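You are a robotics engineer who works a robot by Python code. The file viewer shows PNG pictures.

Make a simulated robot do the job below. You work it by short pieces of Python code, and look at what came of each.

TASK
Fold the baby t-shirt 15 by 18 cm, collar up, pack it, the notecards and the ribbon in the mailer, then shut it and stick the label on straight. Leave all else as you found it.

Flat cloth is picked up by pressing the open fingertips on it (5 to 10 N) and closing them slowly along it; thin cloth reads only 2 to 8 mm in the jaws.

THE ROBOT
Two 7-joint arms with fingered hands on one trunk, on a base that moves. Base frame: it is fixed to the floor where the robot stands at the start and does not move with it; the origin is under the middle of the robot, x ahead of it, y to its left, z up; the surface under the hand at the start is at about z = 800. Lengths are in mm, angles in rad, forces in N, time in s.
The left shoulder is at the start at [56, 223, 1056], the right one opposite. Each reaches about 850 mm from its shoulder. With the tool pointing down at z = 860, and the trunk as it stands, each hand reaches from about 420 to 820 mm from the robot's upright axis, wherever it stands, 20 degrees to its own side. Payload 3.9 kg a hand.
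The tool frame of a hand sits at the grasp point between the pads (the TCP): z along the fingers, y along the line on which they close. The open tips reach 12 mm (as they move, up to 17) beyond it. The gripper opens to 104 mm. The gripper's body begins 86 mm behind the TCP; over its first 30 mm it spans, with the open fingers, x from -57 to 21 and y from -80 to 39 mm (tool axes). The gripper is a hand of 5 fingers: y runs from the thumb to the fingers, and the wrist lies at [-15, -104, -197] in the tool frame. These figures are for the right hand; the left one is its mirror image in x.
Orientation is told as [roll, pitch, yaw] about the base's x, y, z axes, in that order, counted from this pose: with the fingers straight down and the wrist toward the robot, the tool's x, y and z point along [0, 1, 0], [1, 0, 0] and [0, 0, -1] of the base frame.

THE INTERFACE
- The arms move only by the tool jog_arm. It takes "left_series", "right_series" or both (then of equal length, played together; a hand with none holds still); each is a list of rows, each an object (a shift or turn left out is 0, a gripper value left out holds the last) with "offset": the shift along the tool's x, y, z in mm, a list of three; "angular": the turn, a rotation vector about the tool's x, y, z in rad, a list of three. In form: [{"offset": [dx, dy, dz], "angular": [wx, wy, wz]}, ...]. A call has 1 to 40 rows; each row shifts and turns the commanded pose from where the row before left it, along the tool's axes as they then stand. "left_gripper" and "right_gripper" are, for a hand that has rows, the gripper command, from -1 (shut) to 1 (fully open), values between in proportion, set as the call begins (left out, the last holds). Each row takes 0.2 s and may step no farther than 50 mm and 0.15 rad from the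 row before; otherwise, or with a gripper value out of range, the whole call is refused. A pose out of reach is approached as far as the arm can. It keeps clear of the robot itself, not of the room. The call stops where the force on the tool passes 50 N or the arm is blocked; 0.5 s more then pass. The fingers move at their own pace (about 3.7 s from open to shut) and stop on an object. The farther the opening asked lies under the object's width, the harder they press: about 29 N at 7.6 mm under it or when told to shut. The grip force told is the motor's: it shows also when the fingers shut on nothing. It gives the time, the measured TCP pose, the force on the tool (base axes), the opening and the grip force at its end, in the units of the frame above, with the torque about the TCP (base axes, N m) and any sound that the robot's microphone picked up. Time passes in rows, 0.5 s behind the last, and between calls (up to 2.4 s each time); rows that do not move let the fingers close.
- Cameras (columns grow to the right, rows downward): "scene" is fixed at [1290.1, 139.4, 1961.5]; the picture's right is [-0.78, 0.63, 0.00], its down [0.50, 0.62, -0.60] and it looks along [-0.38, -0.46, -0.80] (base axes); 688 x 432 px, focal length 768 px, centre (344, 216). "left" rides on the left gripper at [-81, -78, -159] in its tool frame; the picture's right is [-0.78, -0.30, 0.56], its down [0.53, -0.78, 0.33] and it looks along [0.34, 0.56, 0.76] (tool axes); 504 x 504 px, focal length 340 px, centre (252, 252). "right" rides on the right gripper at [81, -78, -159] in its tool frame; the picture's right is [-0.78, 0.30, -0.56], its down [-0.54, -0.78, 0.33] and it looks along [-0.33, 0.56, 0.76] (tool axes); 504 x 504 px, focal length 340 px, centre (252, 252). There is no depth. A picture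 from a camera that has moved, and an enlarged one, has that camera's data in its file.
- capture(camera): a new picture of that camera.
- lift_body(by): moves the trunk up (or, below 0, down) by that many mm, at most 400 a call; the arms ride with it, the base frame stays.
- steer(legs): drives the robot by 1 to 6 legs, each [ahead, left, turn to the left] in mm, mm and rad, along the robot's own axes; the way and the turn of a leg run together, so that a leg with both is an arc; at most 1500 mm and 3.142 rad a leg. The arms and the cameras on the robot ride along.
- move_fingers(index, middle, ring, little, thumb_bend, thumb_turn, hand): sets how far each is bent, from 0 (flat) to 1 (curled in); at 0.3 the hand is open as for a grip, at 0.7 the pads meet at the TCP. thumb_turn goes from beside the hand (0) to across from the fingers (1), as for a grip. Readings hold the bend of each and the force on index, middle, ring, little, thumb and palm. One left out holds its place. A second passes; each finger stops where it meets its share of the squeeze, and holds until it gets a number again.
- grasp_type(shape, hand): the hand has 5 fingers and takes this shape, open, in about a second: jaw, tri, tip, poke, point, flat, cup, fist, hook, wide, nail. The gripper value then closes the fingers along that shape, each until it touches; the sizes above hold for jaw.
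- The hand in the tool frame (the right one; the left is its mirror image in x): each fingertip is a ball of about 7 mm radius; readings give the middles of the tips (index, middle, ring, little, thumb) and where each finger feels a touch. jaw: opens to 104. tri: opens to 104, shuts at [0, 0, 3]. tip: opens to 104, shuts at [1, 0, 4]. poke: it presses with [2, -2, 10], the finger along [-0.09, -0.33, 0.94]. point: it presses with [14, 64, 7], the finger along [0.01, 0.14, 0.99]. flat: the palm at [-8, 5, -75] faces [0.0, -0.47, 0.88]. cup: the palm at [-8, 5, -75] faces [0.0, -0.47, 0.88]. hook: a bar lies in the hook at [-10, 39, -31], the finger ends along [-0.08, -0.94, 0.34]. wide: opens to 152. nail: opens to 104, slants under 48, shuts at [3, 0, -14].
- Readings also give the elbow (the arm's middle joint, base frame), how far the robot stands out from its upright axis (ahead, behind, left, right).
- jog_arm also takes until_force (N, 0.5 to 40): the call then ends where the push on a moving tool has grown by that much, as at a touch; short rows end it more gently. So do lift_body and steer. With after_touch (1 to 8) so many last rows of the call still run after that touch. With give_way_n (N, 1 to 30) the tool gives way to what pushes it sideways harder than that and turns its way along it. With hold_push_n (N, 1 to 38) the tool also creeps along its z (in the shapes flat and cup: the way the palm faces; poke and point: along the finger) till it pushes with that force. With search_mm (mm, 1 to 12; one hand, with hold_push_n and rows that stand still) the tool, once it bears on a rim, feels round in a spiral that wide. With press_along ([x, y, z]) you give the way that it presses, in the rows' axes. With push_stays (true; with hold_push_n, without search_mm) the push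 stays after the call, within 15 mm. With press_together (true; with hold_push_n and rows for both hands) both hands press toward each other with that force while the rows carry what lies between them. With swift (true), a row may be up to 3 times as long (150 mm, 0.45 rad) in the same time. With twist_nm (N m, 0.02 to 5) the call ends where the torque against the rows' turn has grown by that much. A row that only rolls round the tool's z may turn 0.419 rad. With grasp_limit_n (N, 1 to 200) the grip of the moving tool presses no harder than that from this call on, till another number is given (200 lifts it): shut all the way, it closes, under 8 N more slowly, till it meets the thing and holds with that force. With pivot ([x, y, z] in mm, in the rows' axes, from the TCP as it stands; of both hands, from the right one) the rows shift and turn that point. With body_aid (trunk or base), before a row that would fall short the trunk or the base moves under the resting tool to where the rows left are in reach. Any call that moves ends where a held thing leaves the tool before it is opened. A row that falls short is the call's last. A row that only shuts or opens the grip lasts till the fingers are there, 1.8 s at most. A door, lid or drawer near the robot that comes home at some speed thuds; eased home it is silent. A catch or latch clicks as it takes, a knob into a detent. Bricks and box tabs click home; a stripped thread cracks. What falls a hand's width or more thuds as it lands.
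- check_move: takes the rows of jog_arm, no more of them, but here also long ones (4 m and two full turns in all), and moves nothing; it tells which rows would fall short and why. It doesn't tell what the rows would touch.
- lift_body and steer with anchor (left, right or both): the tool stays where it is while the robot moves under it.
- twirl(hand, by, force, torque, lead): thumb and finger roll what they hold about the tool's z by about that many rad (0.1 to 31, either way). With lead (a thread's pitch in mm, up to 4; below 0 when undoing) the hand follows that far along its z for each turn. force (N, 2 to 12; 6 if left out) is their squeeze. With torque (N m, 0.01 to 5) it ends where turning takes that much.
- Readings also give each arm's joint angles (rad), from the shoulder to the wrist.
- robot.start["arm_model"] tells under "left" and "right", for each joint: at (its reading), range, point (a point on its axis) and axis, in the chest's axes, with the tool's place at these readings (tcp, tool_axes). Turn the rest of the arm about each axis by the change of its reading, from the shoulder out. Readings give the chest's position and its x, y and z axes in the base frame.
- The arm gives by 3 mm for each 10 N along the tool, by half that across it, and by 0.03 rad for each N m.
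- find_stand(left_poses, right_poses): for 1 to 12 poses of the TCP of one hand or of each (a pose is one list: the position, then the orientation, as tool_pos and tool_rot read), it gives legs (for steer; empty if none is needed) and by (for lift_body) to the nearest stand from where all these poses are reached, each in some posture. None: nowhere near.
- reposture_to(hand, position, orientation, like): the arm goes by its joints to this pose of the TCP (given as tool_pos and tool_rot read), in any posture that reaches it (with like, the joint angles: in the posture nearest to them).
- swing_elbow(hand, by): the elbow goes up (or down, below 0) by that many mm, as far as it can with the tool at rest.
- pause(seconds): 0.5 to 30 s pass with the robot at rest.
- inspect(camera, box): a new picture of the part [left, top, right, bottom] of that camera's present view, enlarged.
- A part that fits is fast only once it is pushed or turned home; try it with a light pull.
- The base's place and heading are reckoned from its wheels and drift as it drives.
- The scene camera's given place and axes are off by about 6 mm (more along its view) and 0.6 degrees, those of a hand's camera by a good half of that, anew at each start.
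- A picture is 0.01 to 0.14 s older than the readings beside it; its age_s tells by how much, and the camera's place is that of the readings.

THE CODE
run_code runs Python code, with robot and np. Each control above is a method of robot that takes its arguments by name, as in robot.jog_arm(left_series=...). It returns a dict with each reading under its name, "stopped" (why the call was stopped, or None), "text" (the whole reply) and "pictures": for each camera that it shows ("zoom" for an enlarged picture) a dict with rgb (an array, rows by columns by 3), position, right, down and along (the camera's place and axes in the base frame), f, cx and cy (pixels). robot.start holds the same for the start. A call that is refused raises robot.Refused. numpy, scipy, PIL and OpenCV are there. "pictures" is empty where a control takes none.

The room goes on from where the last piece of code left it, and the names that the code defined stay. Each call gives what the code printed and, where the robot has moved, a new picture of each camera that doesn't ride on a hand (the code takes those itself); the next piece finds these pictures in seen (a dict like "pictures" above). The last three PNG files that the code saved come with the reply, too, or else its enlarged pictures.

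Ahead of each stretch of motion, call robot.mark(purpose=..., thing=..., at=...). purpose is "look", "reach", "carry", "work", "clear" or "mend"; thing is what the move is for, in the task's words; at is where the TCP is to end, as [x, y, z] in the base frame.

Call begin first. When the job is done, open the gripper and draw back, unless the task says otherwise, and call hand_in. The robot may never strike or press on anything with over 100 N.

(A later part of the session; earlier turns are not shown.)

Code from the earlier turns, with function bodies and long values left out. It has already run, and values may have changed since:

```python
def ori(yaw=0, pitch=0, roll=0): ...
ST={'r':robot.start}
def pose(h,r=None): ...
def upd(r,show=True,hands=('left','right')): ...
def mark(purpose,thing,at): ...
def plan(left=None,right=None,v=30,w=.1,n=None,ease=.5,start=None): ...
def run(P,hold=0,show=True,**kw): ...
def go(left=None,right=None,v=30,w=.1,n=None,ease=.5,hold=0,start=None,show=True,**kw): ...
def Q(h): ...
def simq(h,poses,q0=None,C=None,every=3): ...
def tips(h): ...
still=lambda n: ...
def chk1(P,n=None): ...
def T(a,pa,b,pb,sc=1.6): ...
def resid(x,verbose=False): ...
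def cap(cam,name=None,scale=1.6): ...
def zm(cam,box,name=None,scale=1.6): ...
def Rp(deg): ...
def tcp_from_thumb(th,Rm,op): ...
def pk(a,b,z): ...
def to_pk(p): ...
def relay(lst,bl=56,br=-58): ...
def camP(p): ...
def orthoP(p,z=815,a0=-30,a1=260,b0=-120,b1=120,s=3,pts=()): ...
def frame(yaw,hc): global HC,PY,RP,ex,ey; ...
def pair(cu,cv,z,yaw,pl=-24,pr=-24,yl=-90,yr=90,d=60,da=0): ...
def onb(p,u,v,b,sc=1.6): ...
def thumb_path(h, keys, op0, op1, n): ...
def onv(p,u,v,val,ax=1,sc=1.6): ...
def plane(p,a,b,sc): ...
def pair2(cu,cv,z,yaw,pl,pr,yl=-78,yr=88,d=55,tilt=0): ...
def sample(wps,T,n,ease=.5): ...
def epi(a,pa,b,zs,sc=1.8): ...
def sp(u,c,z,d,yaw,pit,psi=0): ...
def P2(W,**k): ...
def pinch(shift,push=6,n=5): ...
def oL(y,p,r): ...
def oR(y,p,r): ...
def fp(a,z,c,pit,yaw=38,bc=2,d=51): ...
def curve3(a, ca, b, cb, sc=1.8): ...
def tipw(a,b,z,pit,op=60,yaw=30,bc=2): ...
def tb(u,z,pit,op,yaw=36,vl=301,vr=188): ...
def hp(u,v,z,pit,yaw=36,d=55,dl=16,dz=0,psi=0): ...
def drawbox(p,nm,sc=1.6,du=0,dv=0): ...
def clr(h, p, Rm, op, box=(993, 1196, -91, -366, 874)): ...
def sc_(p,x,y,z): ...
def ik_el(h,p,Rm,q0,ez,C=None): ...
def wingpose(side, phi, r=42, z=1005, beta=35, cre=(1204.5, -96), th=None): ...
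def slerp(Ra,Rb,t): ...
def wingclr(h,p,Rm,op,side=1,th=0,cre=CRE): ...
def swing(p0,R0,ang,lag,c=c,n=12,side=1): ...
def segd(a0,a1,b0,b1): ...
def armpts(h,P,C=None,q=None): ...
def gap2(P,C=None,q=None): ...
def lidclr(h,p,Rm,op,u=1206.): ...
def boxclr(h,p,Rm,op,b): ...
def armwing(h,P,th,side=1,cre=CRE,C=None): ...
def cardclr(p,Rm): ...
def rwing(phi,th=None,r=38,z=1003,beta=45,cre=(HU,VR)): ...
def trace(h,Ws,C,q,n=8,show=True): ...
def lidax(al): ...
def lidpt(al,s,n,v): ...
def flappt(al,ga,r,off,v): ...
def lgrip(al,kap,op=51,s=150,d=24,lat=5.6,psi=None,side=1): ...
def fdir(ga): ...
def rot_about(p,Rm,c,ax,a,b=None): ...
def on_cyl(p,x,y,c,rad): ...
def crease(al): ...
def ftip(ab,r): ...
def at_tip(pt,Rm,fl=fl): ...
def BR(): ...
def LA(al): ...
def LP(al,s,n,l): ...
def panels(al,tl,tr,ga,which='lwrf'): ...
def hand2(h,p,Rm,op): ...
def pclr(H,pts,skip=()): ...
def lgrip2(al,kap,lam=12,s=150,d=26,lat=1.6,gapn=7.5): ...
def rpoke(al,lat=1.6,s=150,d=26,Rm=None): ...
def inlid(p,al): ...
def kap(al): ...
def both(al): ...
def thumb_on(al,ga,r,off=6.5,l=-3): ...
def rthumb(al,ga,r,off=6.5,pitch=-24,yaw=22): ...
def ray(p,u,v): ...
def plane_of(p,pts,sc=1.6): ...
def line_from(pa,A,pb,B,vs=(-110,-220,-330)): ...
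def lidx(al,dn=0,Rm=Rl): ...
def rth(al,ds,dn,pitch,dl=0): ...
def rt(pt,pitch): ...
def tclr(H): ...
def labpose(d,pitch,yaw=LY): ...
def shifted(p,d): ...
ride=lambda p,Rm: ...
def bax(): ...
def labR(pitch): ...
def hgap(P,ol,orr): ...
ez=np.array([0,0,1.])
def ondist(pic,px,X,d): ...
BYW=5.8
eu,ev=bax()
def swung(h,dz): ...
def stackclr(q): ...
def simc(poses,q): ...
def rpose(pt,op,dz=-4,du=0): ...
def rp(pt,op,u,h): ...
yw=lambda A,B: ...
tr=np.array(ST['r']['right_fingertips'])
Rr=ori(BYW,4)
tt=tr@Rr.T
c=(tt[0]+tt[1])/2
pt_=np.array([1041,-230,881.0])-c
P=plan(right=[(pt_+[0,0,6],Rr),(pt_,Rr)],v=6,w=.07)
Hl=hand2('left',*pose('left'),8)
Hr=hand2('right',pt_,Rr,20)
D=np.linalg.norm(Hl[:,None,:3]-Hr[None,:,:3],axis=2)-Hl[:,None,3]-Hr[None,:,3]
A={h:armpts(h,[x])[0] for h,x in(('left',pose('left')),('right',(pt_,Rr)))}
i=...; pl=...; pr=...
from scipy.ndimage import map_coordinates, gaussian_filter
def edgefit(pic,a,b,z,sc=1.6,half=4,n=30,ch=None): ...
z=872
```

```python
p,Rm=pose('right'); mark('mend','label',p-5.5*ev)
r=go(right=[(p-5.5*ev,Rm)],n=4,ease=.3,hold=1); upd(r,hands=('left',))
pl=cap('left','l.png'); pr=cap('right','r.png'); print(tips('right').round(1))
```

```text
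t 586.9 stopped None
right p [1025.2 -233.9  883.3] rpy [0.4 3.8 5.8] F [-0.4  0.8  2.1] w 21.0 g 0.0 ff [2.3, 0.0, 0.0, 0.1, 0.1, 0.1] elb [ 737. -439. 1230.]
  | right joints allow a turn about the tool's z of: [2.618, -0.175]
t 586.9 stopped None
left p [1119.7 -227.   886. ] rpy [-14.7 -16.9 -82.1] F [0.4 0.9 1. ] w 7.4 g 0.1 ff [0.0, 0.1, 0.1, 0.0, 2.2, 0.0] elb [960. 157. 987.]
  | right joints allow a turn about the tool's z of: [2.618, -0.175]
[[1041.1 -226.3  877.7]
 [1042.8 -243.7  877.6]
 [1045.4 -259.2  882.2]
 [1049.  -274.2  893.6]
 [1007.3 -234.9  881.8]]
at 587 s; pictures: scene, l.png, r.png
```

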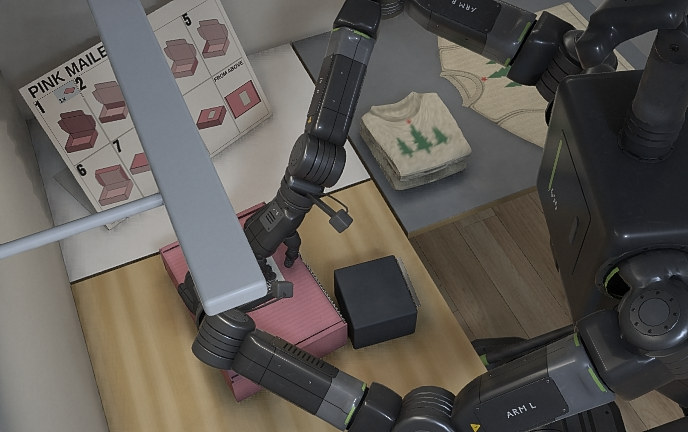

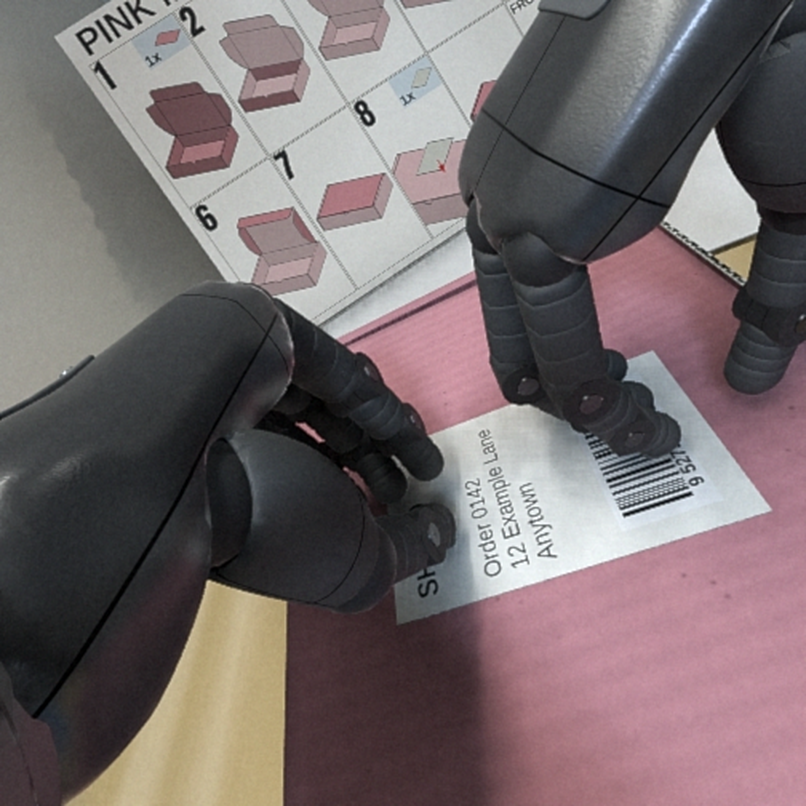

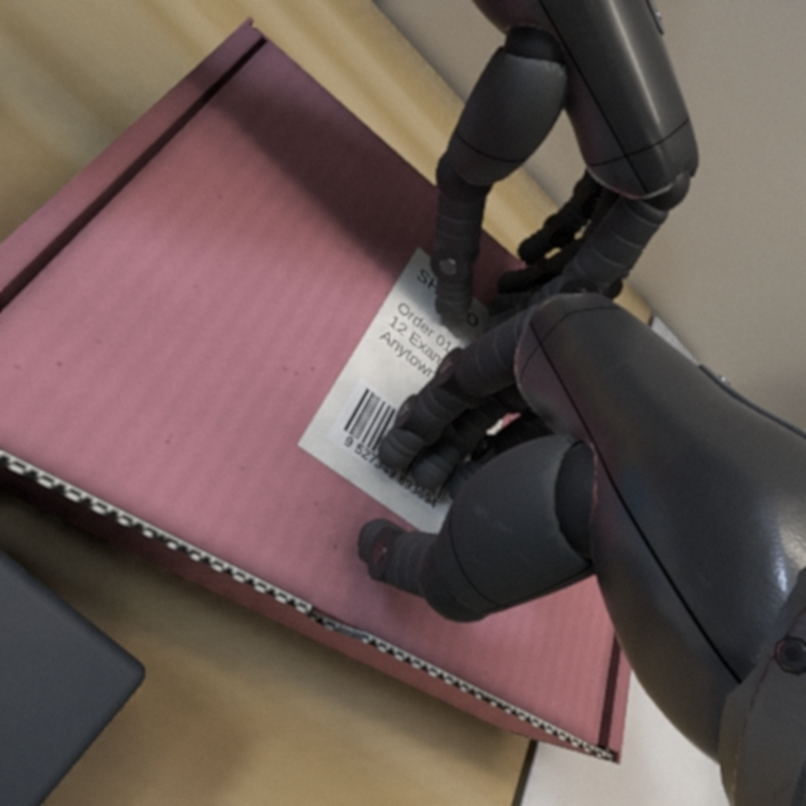

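```python
print('L left edge',edgefit(pl,(398,624),(771,511),z),'near',edgefit(pl,(771,511),(653,351),z))
print('R left edge',edgefit(pr,(417,248),(299,445),z),'near',edgefit(pr,(299,445),(432,532),z),'box left',edgefit(pr,(248,19),(2,243),z))
lum=lambda im:im.mean(2)
print('R slot',edgefit(pr,(262,40),(2,312),z,ch=lambda im:np.clip(im[...,0],60,130),half=2),'front',onv(pr,2,452,z,2).round(1),onv(pr,619,763,z,2).round(1),yw(onv(pr,2,452,z,2),onv(pr,619,763,z,2))-90)
print('BL',onv(pr,250,19,z,2).round(1))
zr=zm('right',[170,140,340,340],'r.png'); zl=zm('left',[230,200,500,420],'l.png')
```

```text
L left edge (np.float64(1.9), array([1077. , -192.4]), np.float64(0.05)) near (np.float64(2.24), array([1024.6, -227.6]), np.float64(0.04))
R left edge (np.float64(2.22), array([1073.3, -193.3]), np.float64(0.03)) near (np.float64(2.71), array([1023. , -225.8]), np.float64(0.14)) box left (np.float64(5.63), array([1080.9,  -83.2]), np.float64(0.11))
R slot (np.float64(7.43), array([1069. ,  -95.8]), np.float64(0.61)) front [ 969.6 -130.4  872. ] [ 994.7 -383.5  872. ] 5.665693157119648
BL [1166.9  -74.6  872. ]
at 587 s; pictures: r.png, l.png
```

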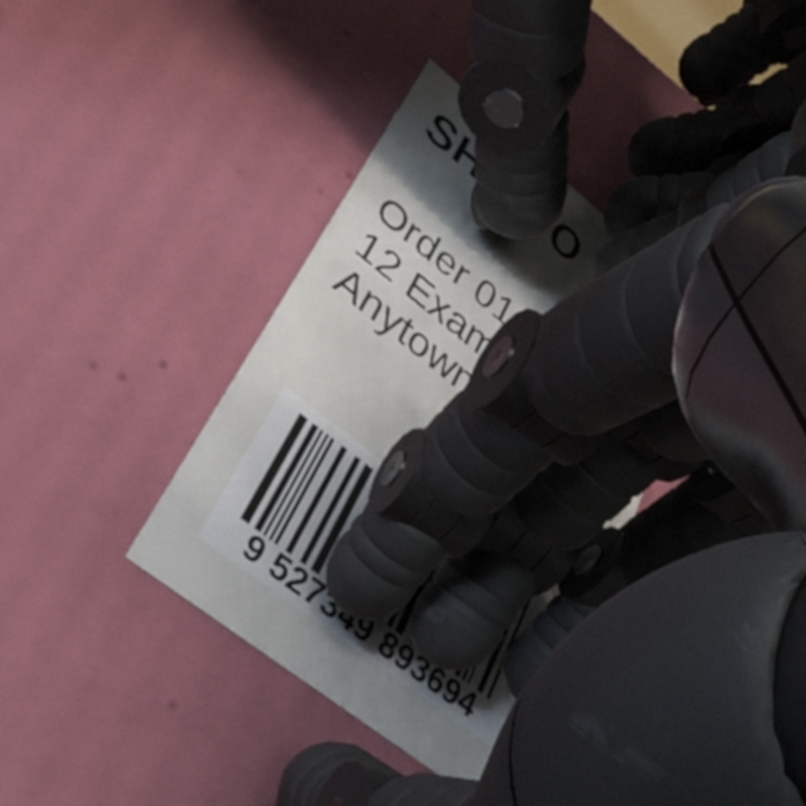

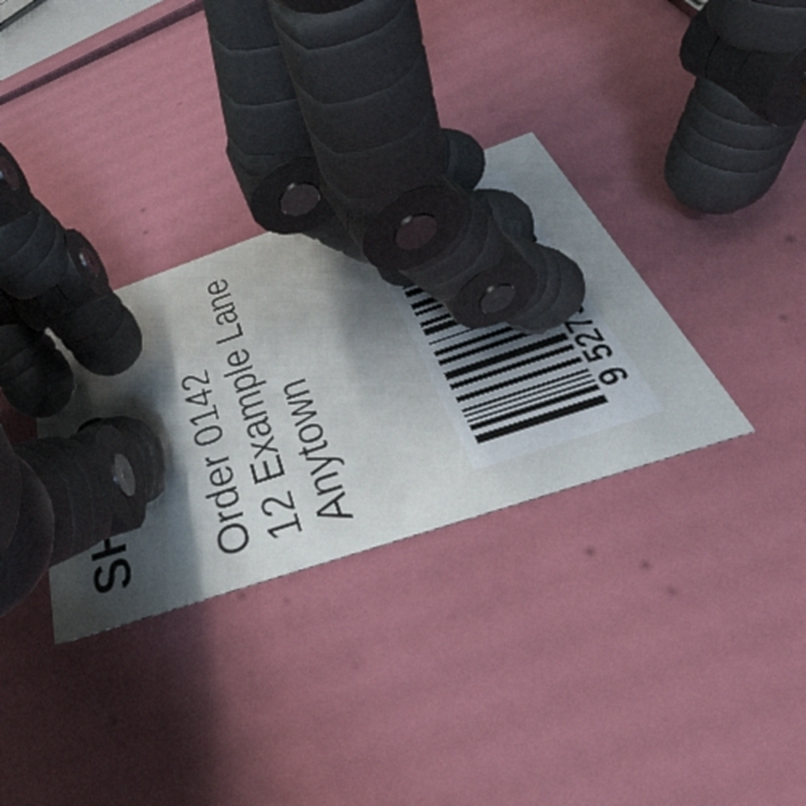

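```python
pL,RL=pose('left'); tl=np.array(ST['r']['left_fingertips'])
ph_=np.array([1108,-113,0])-(RL@tl[4])*[1,1,0]; ph_[2]=890
PL=plan(left=[(pL+[0,12,14],RL),(ph_+[0,-12,10],RL),(ph_,RL)],v=22); print(ph_.round(1),gap2(PL)); okL=chk1(PL)
LY=2.4; lu=np.array([np.cos(np.radians(LY)),np.sin(np.radians(LY)),0]); lv=np.array([-lu[1],lu[0],0])
LC=np.array([1023.1,-195.5,0])+56.7*lu-37.7*lv; print('label centre',LC.round(1))
p,Rm=pose('right'); Rr=ori(BYW,7); tt=tr@Rr.T; c=(tt[0]+tt[1])/2; zc=(tips('right')[0,2]+tips('right')[1,2])/2
U=[(LC+a*lu+b*lv+zc*ez-c,Rr) for a,b in((-44,-17),(46,-17),(46,17),(-50,17))]
PR=plan(right=U,v=12,ease=.3); print(len(PR['right'])); okR=chk1(PR)
print(gap2({'left':[(ph_-5*ez,RL)]*len(PR['right']),'right':PR['right']}))
q=simq('right',PR['right'],every=4)
```

```text
[1111.5 -123.6  890. ] [19 19 24 17 24 37 48]
check: every row is in reach
label centre [1081.3 -230.8    0. ]
21
check: every row is in reach
[48 58 61 59 54 50 50 51 51 50 39 21 17 17 18 19 17 17 22 30 40]
right 0 [1025. -234.  883.] [ 1.89  0.54 -2.17  1.82  1.12 -0.69  1.09] 0.0 0.0 elb [ 738. -439. 1230.] wr [ 936. -259. 1087.]
right 4 [1039. -248.  884.] [ 1.89  0.5  -2.18  1.71  1.3  -0.69  0.91] 0.0 0.0 elb [ 745. -432. 1232.] wr [ 961. -271. 1092.]
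right 8 [1105. -246.  884.] [ 1.81  0.36 -2.11  1.4   1.5  -0.7   0.67] 0.0 0.0 elb [ 781. -399. 1212.] wr [1028. -269. 1092.]
right 12 [1109. -211.  884.] [ 1.81  0.29 -2.11  1.4   1.47 -0.71  0.76] 0.0 0.0 elb [ 795. -380. 1214.] wr [1032. -234. 1092.]
right 16 [1073. -211.  884.] [ 1.86  0.36 -2.14  1.58  1.36 -0.71  0.91] 0.0 0.0 elb [ 778. -398. 1226.] wr [ 995. -234. 1092.]
right 20 [1014. -215.  884.] [ 1.9   0.49 -2.17  1.84  1.18 -0.74  1.1 ] 0.0 0.0 elb [ 749. -427. 1236.] wr [ 937. -238. 1092.]
at 587 s; pictures: scene
```

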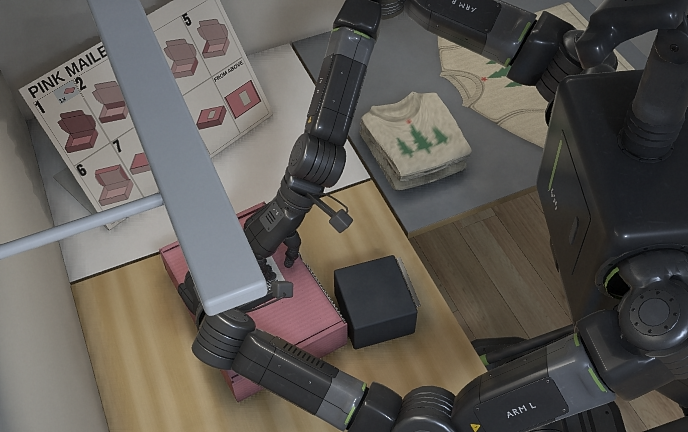

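```python
mark('reach','mailer',ph_)
r=run(PL)
p_,R_=pose('left')
r=upd(robot.jog_arm(left_series=still(8),hold_push_n=11,press_along=[float(x) for x in R_.T@[0,0,-1]],push_stays=True))
mark('work','label',U[1][0])
p,Rm=pose('right')
P=plan(right=U[:2],v=9,ease=.5)
r=run(P,hold=1,hold_push_n=7,press_along=[float(x) for x in Rr.T@[0,0,-1]]); upd(r,hands=('left',))
pl=cap('left','l.png'); pr=cap('right','r.png'); print(tips('right').round(1))
```

```text
t 589.4 stopped None
left p [1110.7 -123.7  888.7] rpy [-14.7 -16.9 -82.1] F [ 0.4  0.3 -0.8] w 7.4 g 0.1 ff [0.1, 0.0, 0.0, 0.0, 0.0, 0.0] elb [949. 249. 962.]
  | left joints allow a turn about the tool's z of: [1.222, -3.491]
t 591.6 stopped None
left p [1111.3 -124.2  884.6] rpy [-14.6 -17.2 -82. ] F [-0.2  2.  11.7] w 8.3 g 0.1 ff [0.0, 0.0, 0.0, 0.1, 12.3, 0.1] elb [947. 248. 960.]
right p [1024.6 -233.4  883.3] rpy [0.3 3.8 5.8] F [-0.1  0.5  2. ] w 21.6 g 0.0 ff [2.4, 0.1, 0.1, 0.0, 0.0, 0.1] elb [ 738. -439. 1230.]
  | left joints allow a turn about the tool's z of: [1.222, -3.491]
t 594.7 stopped None
right p [1111.8 -245.1  886.3] rpy [-0.2  6.8  5.8] F [-2.8 -1.   8.2] w 20.5 g 0.1 ff [6.9, 1.8, 0.0, 0.0, 0.0, 0.0] elb [ 783. -397. 1207.]
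  | right joints allow a turn about the tool's z of: [1.92, -1.222]
t 594.7 stopped None
left p [1111.  -125.2  886.1] rpy [-14.5 -17.4 -82.1] F [ 0.9 -0.1 12.6] w 5.4 g 0.1 ff [0.1, 0.1, 0.0, 0.0, 13.5, 0.0] elb [947. 248. 961.]
  | right joints allow a turn about the tool's z of: [1.92, -1.222]
[[1129.3 -237.3  880.3]
 [1131.1 -255.1  879.5]
 [1132.  -270.4  884.6]
 [1136.2 -285.2  896. ]
 [1093.8 -246.1  885.7]]
at 595 s; pictures: scene, l.png, r.png
```

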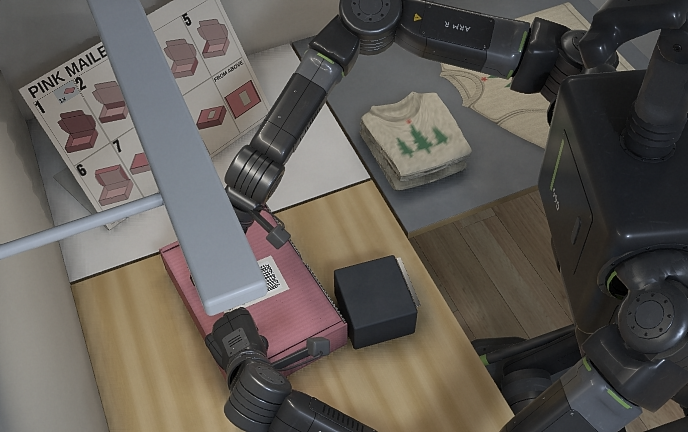

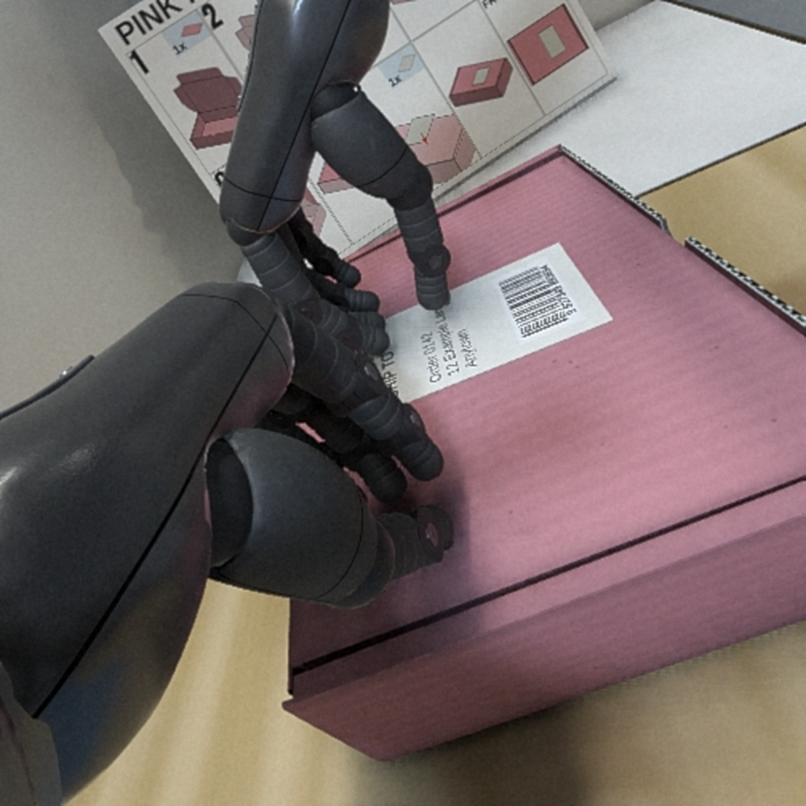

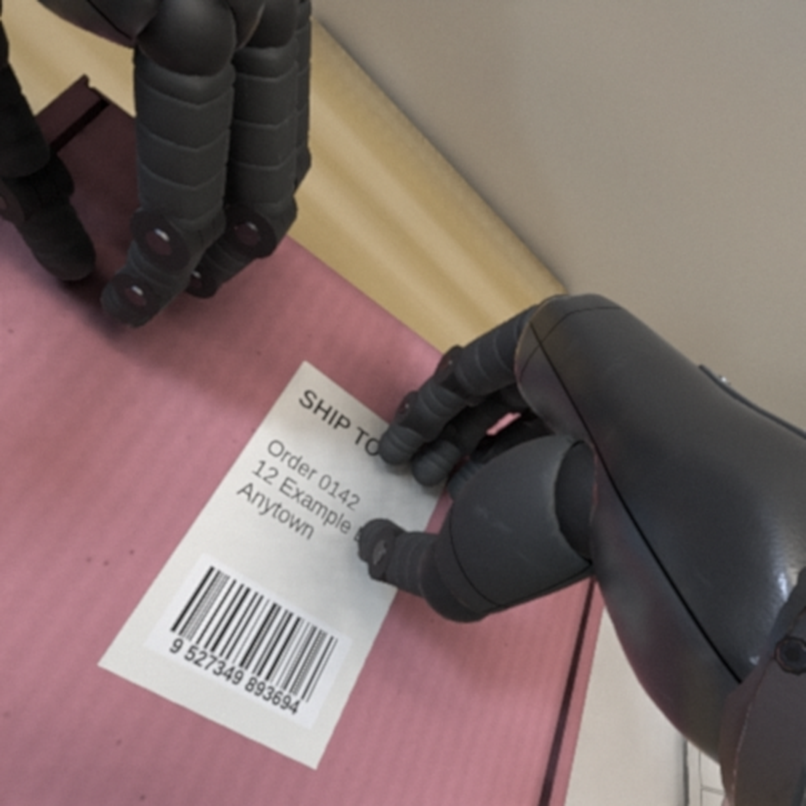

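```python
z=872
print('R left edge',edgefit(pr,(305,361),(98,664),z),'near',edgefit(pr,(98,664),(316,769),z),'right',edgefit(pr,(316,769),(396,592),z),'box back',edgefit(pr,(292,238),(438,350),z))
p,Rm=pose('right'); U2=[(np.r_[a[:2],p[2]],Rm) for a,_ in U[2:]]
mark('work','label',U2[-1][0])
r=run(plan(right=U2,v=9,ease=.5),hold=1,hold_push_n=7,press_along=[float(x) for x in Rm.T@[0,0,-1]]); upd(r,hands=('left',))
pl=cap('left','l.png'); pr=cap('right','r.png'); print(tips('right').round(1))
```

```text
R left edge (np.float64(2.27), array([1074.5, -193.7]), np.float64(0.03)) near (np.float64(2.38), array([1025.6, -231.2]), np.float64(0.03)) right (np.float64(1.63), array([1055.7, -269.7]), np.float64(0.06)) box back (np.float64(5.86), array([1179.2, -195.4]), np.float64(0.07))
t 598.3 stopped None
right p [1016.4 -214.6  884. ] rpy [-0.2  6.6  5.6] F [ 2.4 -0.5  6.6] w 20.8 g 0.1 ff [6.7, 0.1, 0.1, 0.1, 0.0, 0.1] elb [ 746. -432. 1225.]
  | right joints allow a turn about the tool's z of: [2.618, -3.142]
t 598.3 stopped None
left p [1111.2 -125.   885.4] rpy [-14.6 -17.2 -82.1] F [ 0.2  0.3 11.1] w 7.8 g 0.1 ff [0.0, 0.0, 0.0, 0.0, 12.1, 0.0] elb [947. 248. 961.]
  | right joints allow a turn about the tool's z of: [2.618, -3.142]
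[[1033.1 -206.3  878.2]
 [1033.1 -223.8  877.6]
 [1036.5 -239.9  882.4]
 [1040.6 -254.8  893.8]
 [ 998.4 -215.5  883.4]]
at 598 s; pictures: scene, l.png, r.png
```

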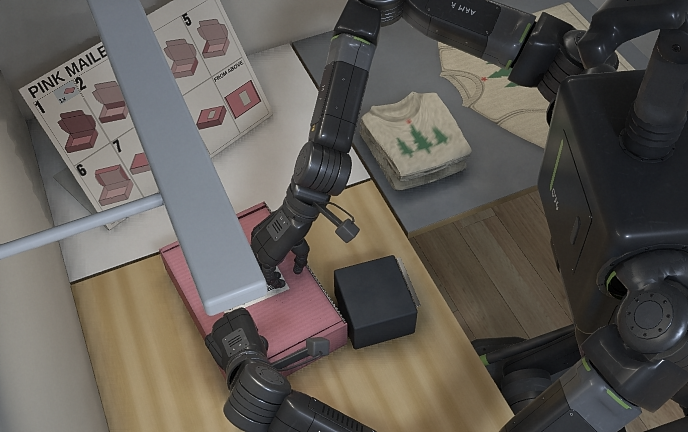

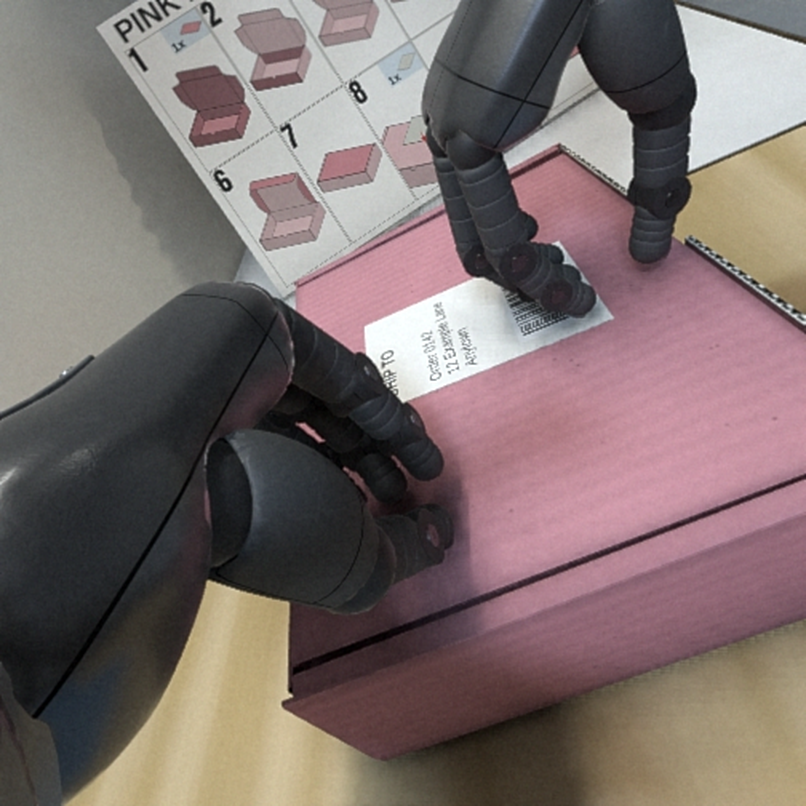

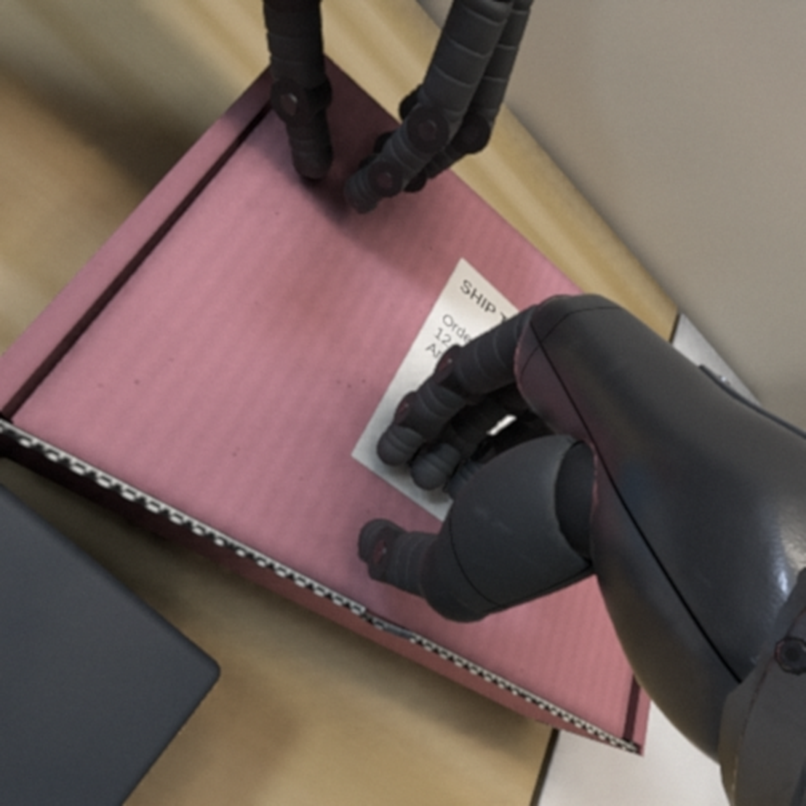

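```python
pL,RL=pose('left'); pR,RR=pose('right')
W=[((pL+[0,8,35],RL),(pR+[-5,-8,35],RR)),((np.array([1070,-30,985.]),ori(-72,-20,-8)),(np.array([965,-270,980.]),ori(10,-10))),((np.array([1020,50,1020.]),ori(-62,-22,0)),(np.array([915,-300,1015.]),ori(14,-24)))]
P=P2(W,v=30,w=.08); ok=chk1(P); g=gap2(P); print(g,hgap(P,104,104)); q=simq('right',P['right']); q=simq('left',P['left'])
if ok and g.min()>12:
    mark('clear','mailer',W[-1][1][0])
    r=run(P,hold=8,left_gripper=1,right_gripper=1)
    pl=cap('left','l.png'); pr=cap('right','r.png'); ps=cap('scene','a.png')
```

```text
check: every row is in reach
[ 37  43  57  84 125 169 207 241 269 289] [23, 28, 41, 68, 108, 152, 190, 225, 254, 274]
right 0 [1016. -215.  884.] [ 1.86  0.5  -2.12  1.83  1.16 -0.78  1.08] 0.0 0.0 elb [ 746. -431. 1225.] wr [ 937. -237. 1092.]
right 3 [1000. -237.  944.] [ 1.98  0.67 -2.09  1.98  1.16 -0.78  1.04] 0.0 0.0 elb [ 697. -460. 1250.] wr [ 902. -264. 1143.]
right 6 [ 953. -279.  990.] [ 2.04  1.05 -2.09  2.24  0.92 -0.67  1.  ] 0.0 0.0 elb [ 584. -509. 1228.] wr [ 811. -322. 1157.]
right 9 [ 915. -300. 1015.] [ 2.07  1.34 -2.11  2.37  0.84 -0.52  0.86] 0.0 0.0 elb [ 495. -517. 1195.] wr [ 748. -357. 1153.]
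left 0 [1111. -125.  885.] [ 0.85  0.4  -0.61  1.36  1.44 -1.19 -0.58] 0.0 0.0 elb [948. 248. 960.] wr [1154.   37. 1033.]
left 3 [1104.  -96.  946.] [ 0.85  0.51 -0.56  1.59  1.41 -1.22 -0.37] 0.0 0.0 elb [951. 283. 972.] wr [1129.   70. 1094.]
left 6 [1059.  -10.  996.] [ 0.65  0.79 -0.37  2.1   1.29 -1.17 -0.03] 0.0 0.0 elb [911. 381. 978.] wr [1034.  158. 1142.]
left 9 [1020.   50. 1020.] [ 0.41  0.98 -0.12  2.41  1.18 -1.15  0.2 ] 0.0 0.0 elb [867. 446. 997.] wr [ 953.  208. 1164.]
t 602.6 stopped None
left p [1019.9   50.1 1013.8] rpy [ -0.1 -21.8 -61.8] F [ 0.5  0.1 -0.6] w 97.1 g 0.0 ff [0.0, 0.0, 0.0, 0.0, 0.0, 0.0] elb [ 862.  456. 1011.]
right p [ 914.2 -300.3 1013. ] rpy [ -0.1 -23.2  14. ] F [-0.8  0.6 -1. ] w 97.9 g 0.0 ff [0.0, 0.0, 0.1, 0.0, 0.1, 0.1] elb [ 498. -520. 1194.]
  | left joints allow a turn about the tool's z of: [3.665, -0.349]
  | right joints allow a turn about the tool's z of: [2.094, 0.0]
at 605 s; pictures: scene, l.png, r.png, a.png
```

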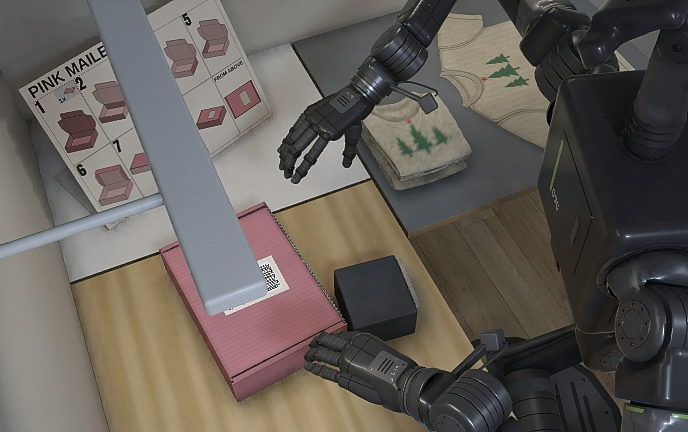

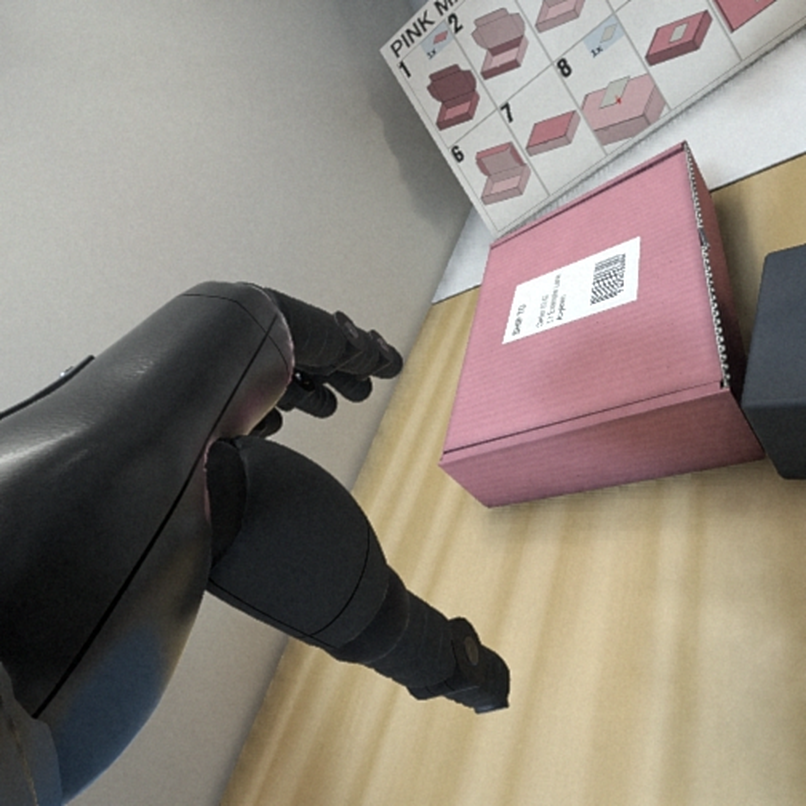

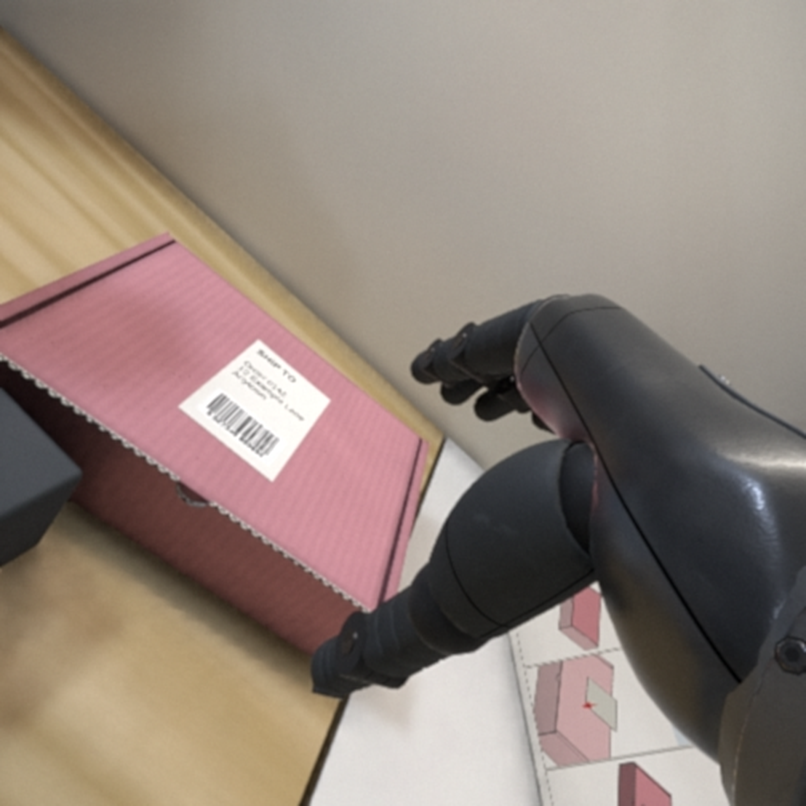

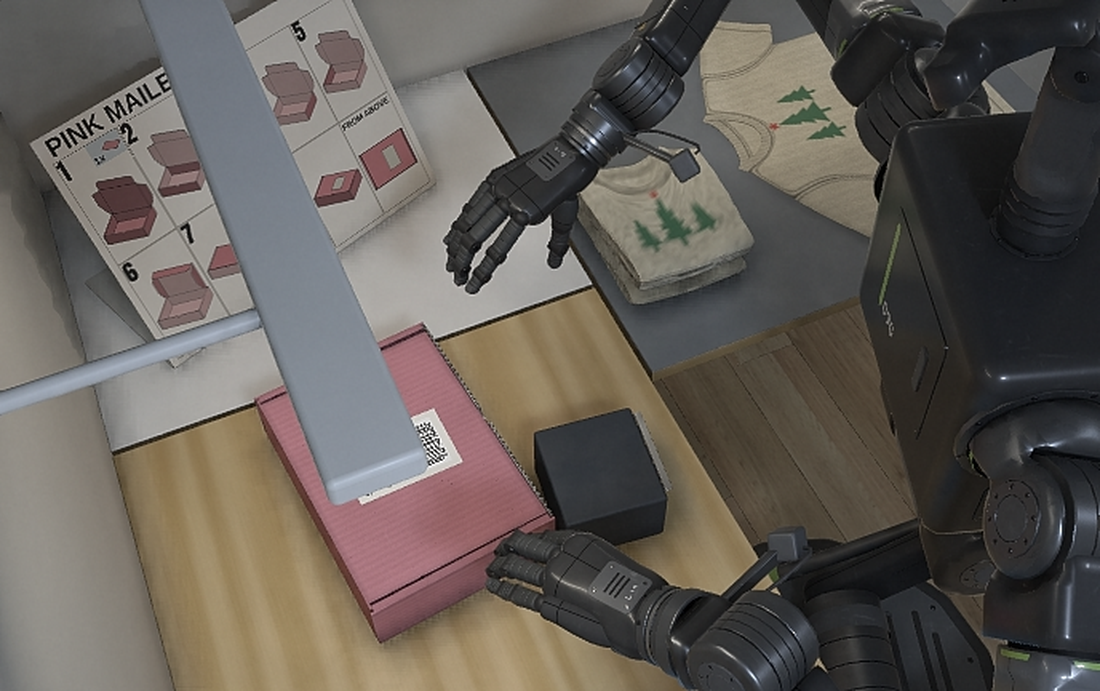

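```python
C4={'FL':((502,343),(257,339)),'FR':((516,285),(331,399)),'NR':((640,237),(272,481)),'NL':((637,300),(179,406))}
X={k:T(pl,a,pr,b)[0] for k,(a,b) in C4.items()}; print({k:v.round(1) for k,v in X.items()})
print('label yaw',np.round([yw(X['FL'],X['NL']),yw(X['FR'],X['NR']),yw(X['FL'],X['FR'])-90,yw(X['NL'],X['NR'])-90],1),'centre',np.mean(list(X.values()),0).round(1))
print('box back',edgefit(pr,(185,250),(415,436),872),'box left',edgefit(pr,(165,234),(2,305),872))
from PIL import Image
s0=robot.start['pictures']['scene']['rgb']
Image.fromarray(np.vstack([s0,ps['rgb']]).astype(np.uint8)).resize((1032,1296)).save('a.png')
zl=zm('left',[265,75,495,325],'l.png')
```

```text
{'FL': array([1135.8, -189.4,  873.5]), 'FR': array([1139.7, -265.6,  874.1]), 'NR': array([1026.5, -270.5,  870.6]), 'NL': array([1023.5, -195.2,  870.6])}
label yaw [2.9 2.5 2.9 2.3] centre [1081.4 -230.2  872.2]
box back (np.float64(5.9), array([1181.8, -215.2]), np.float64(0.27)) box left (np.float64(6.09), array([1067.5,  -83.9]), np.float64(0.08))
at 607 s; pictures: a.png, l.png
```

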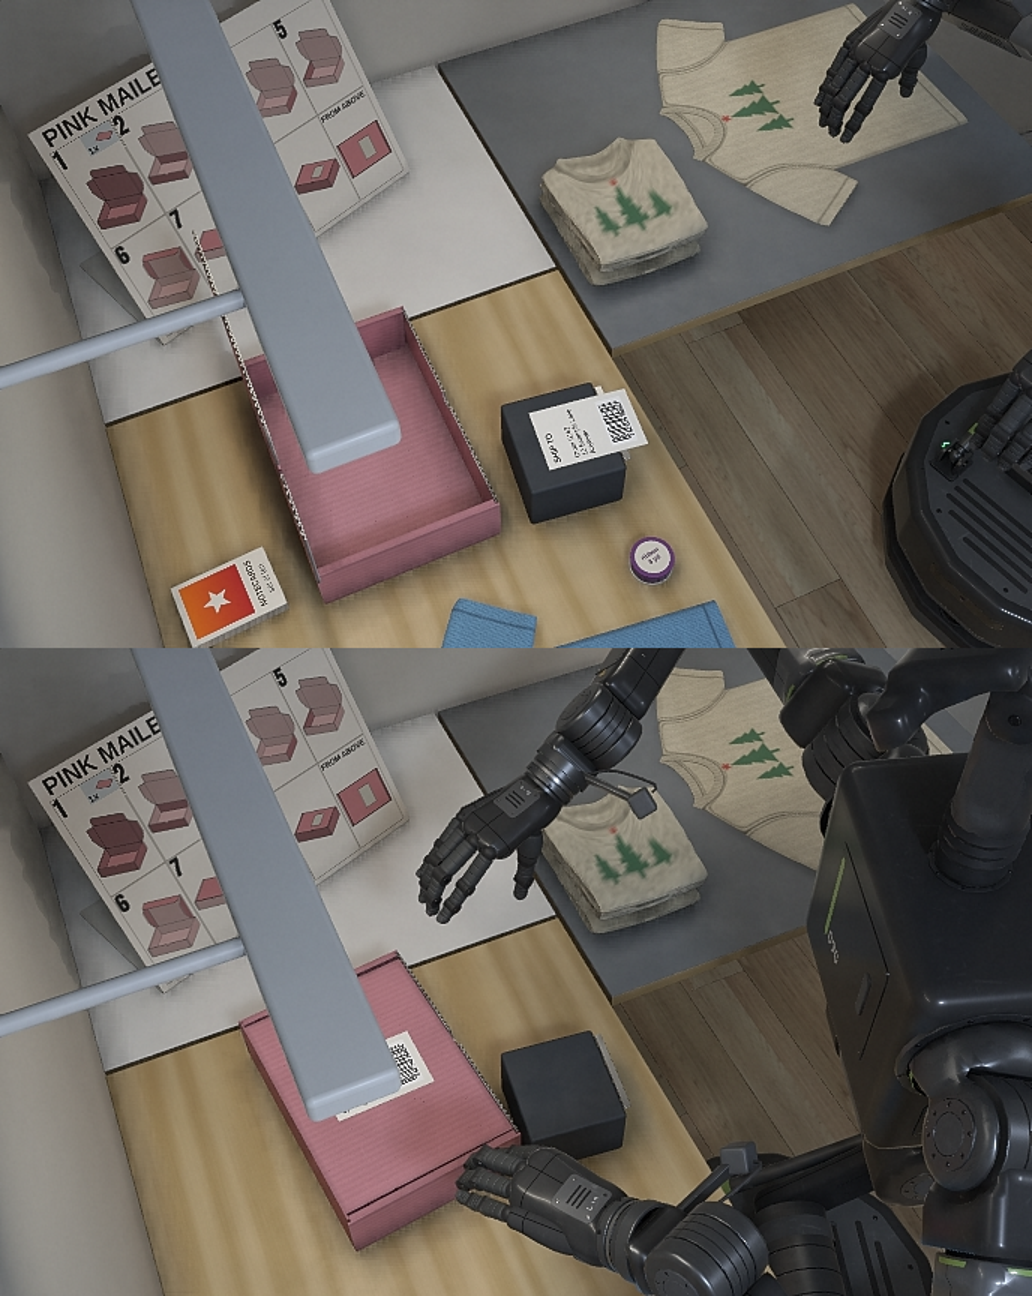

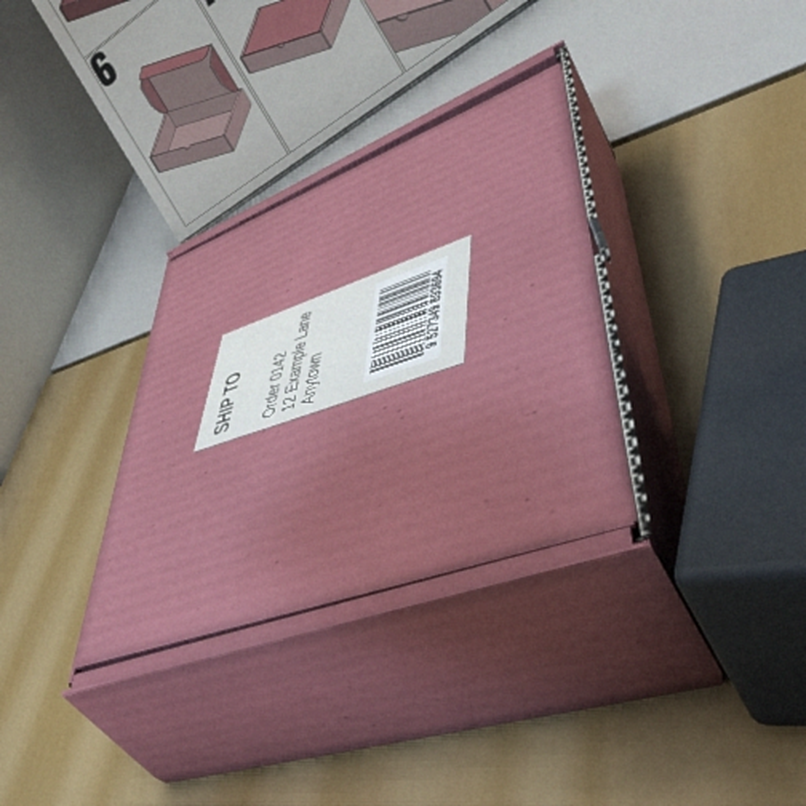

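Request:
hand_in()

```text
Handed in.
```

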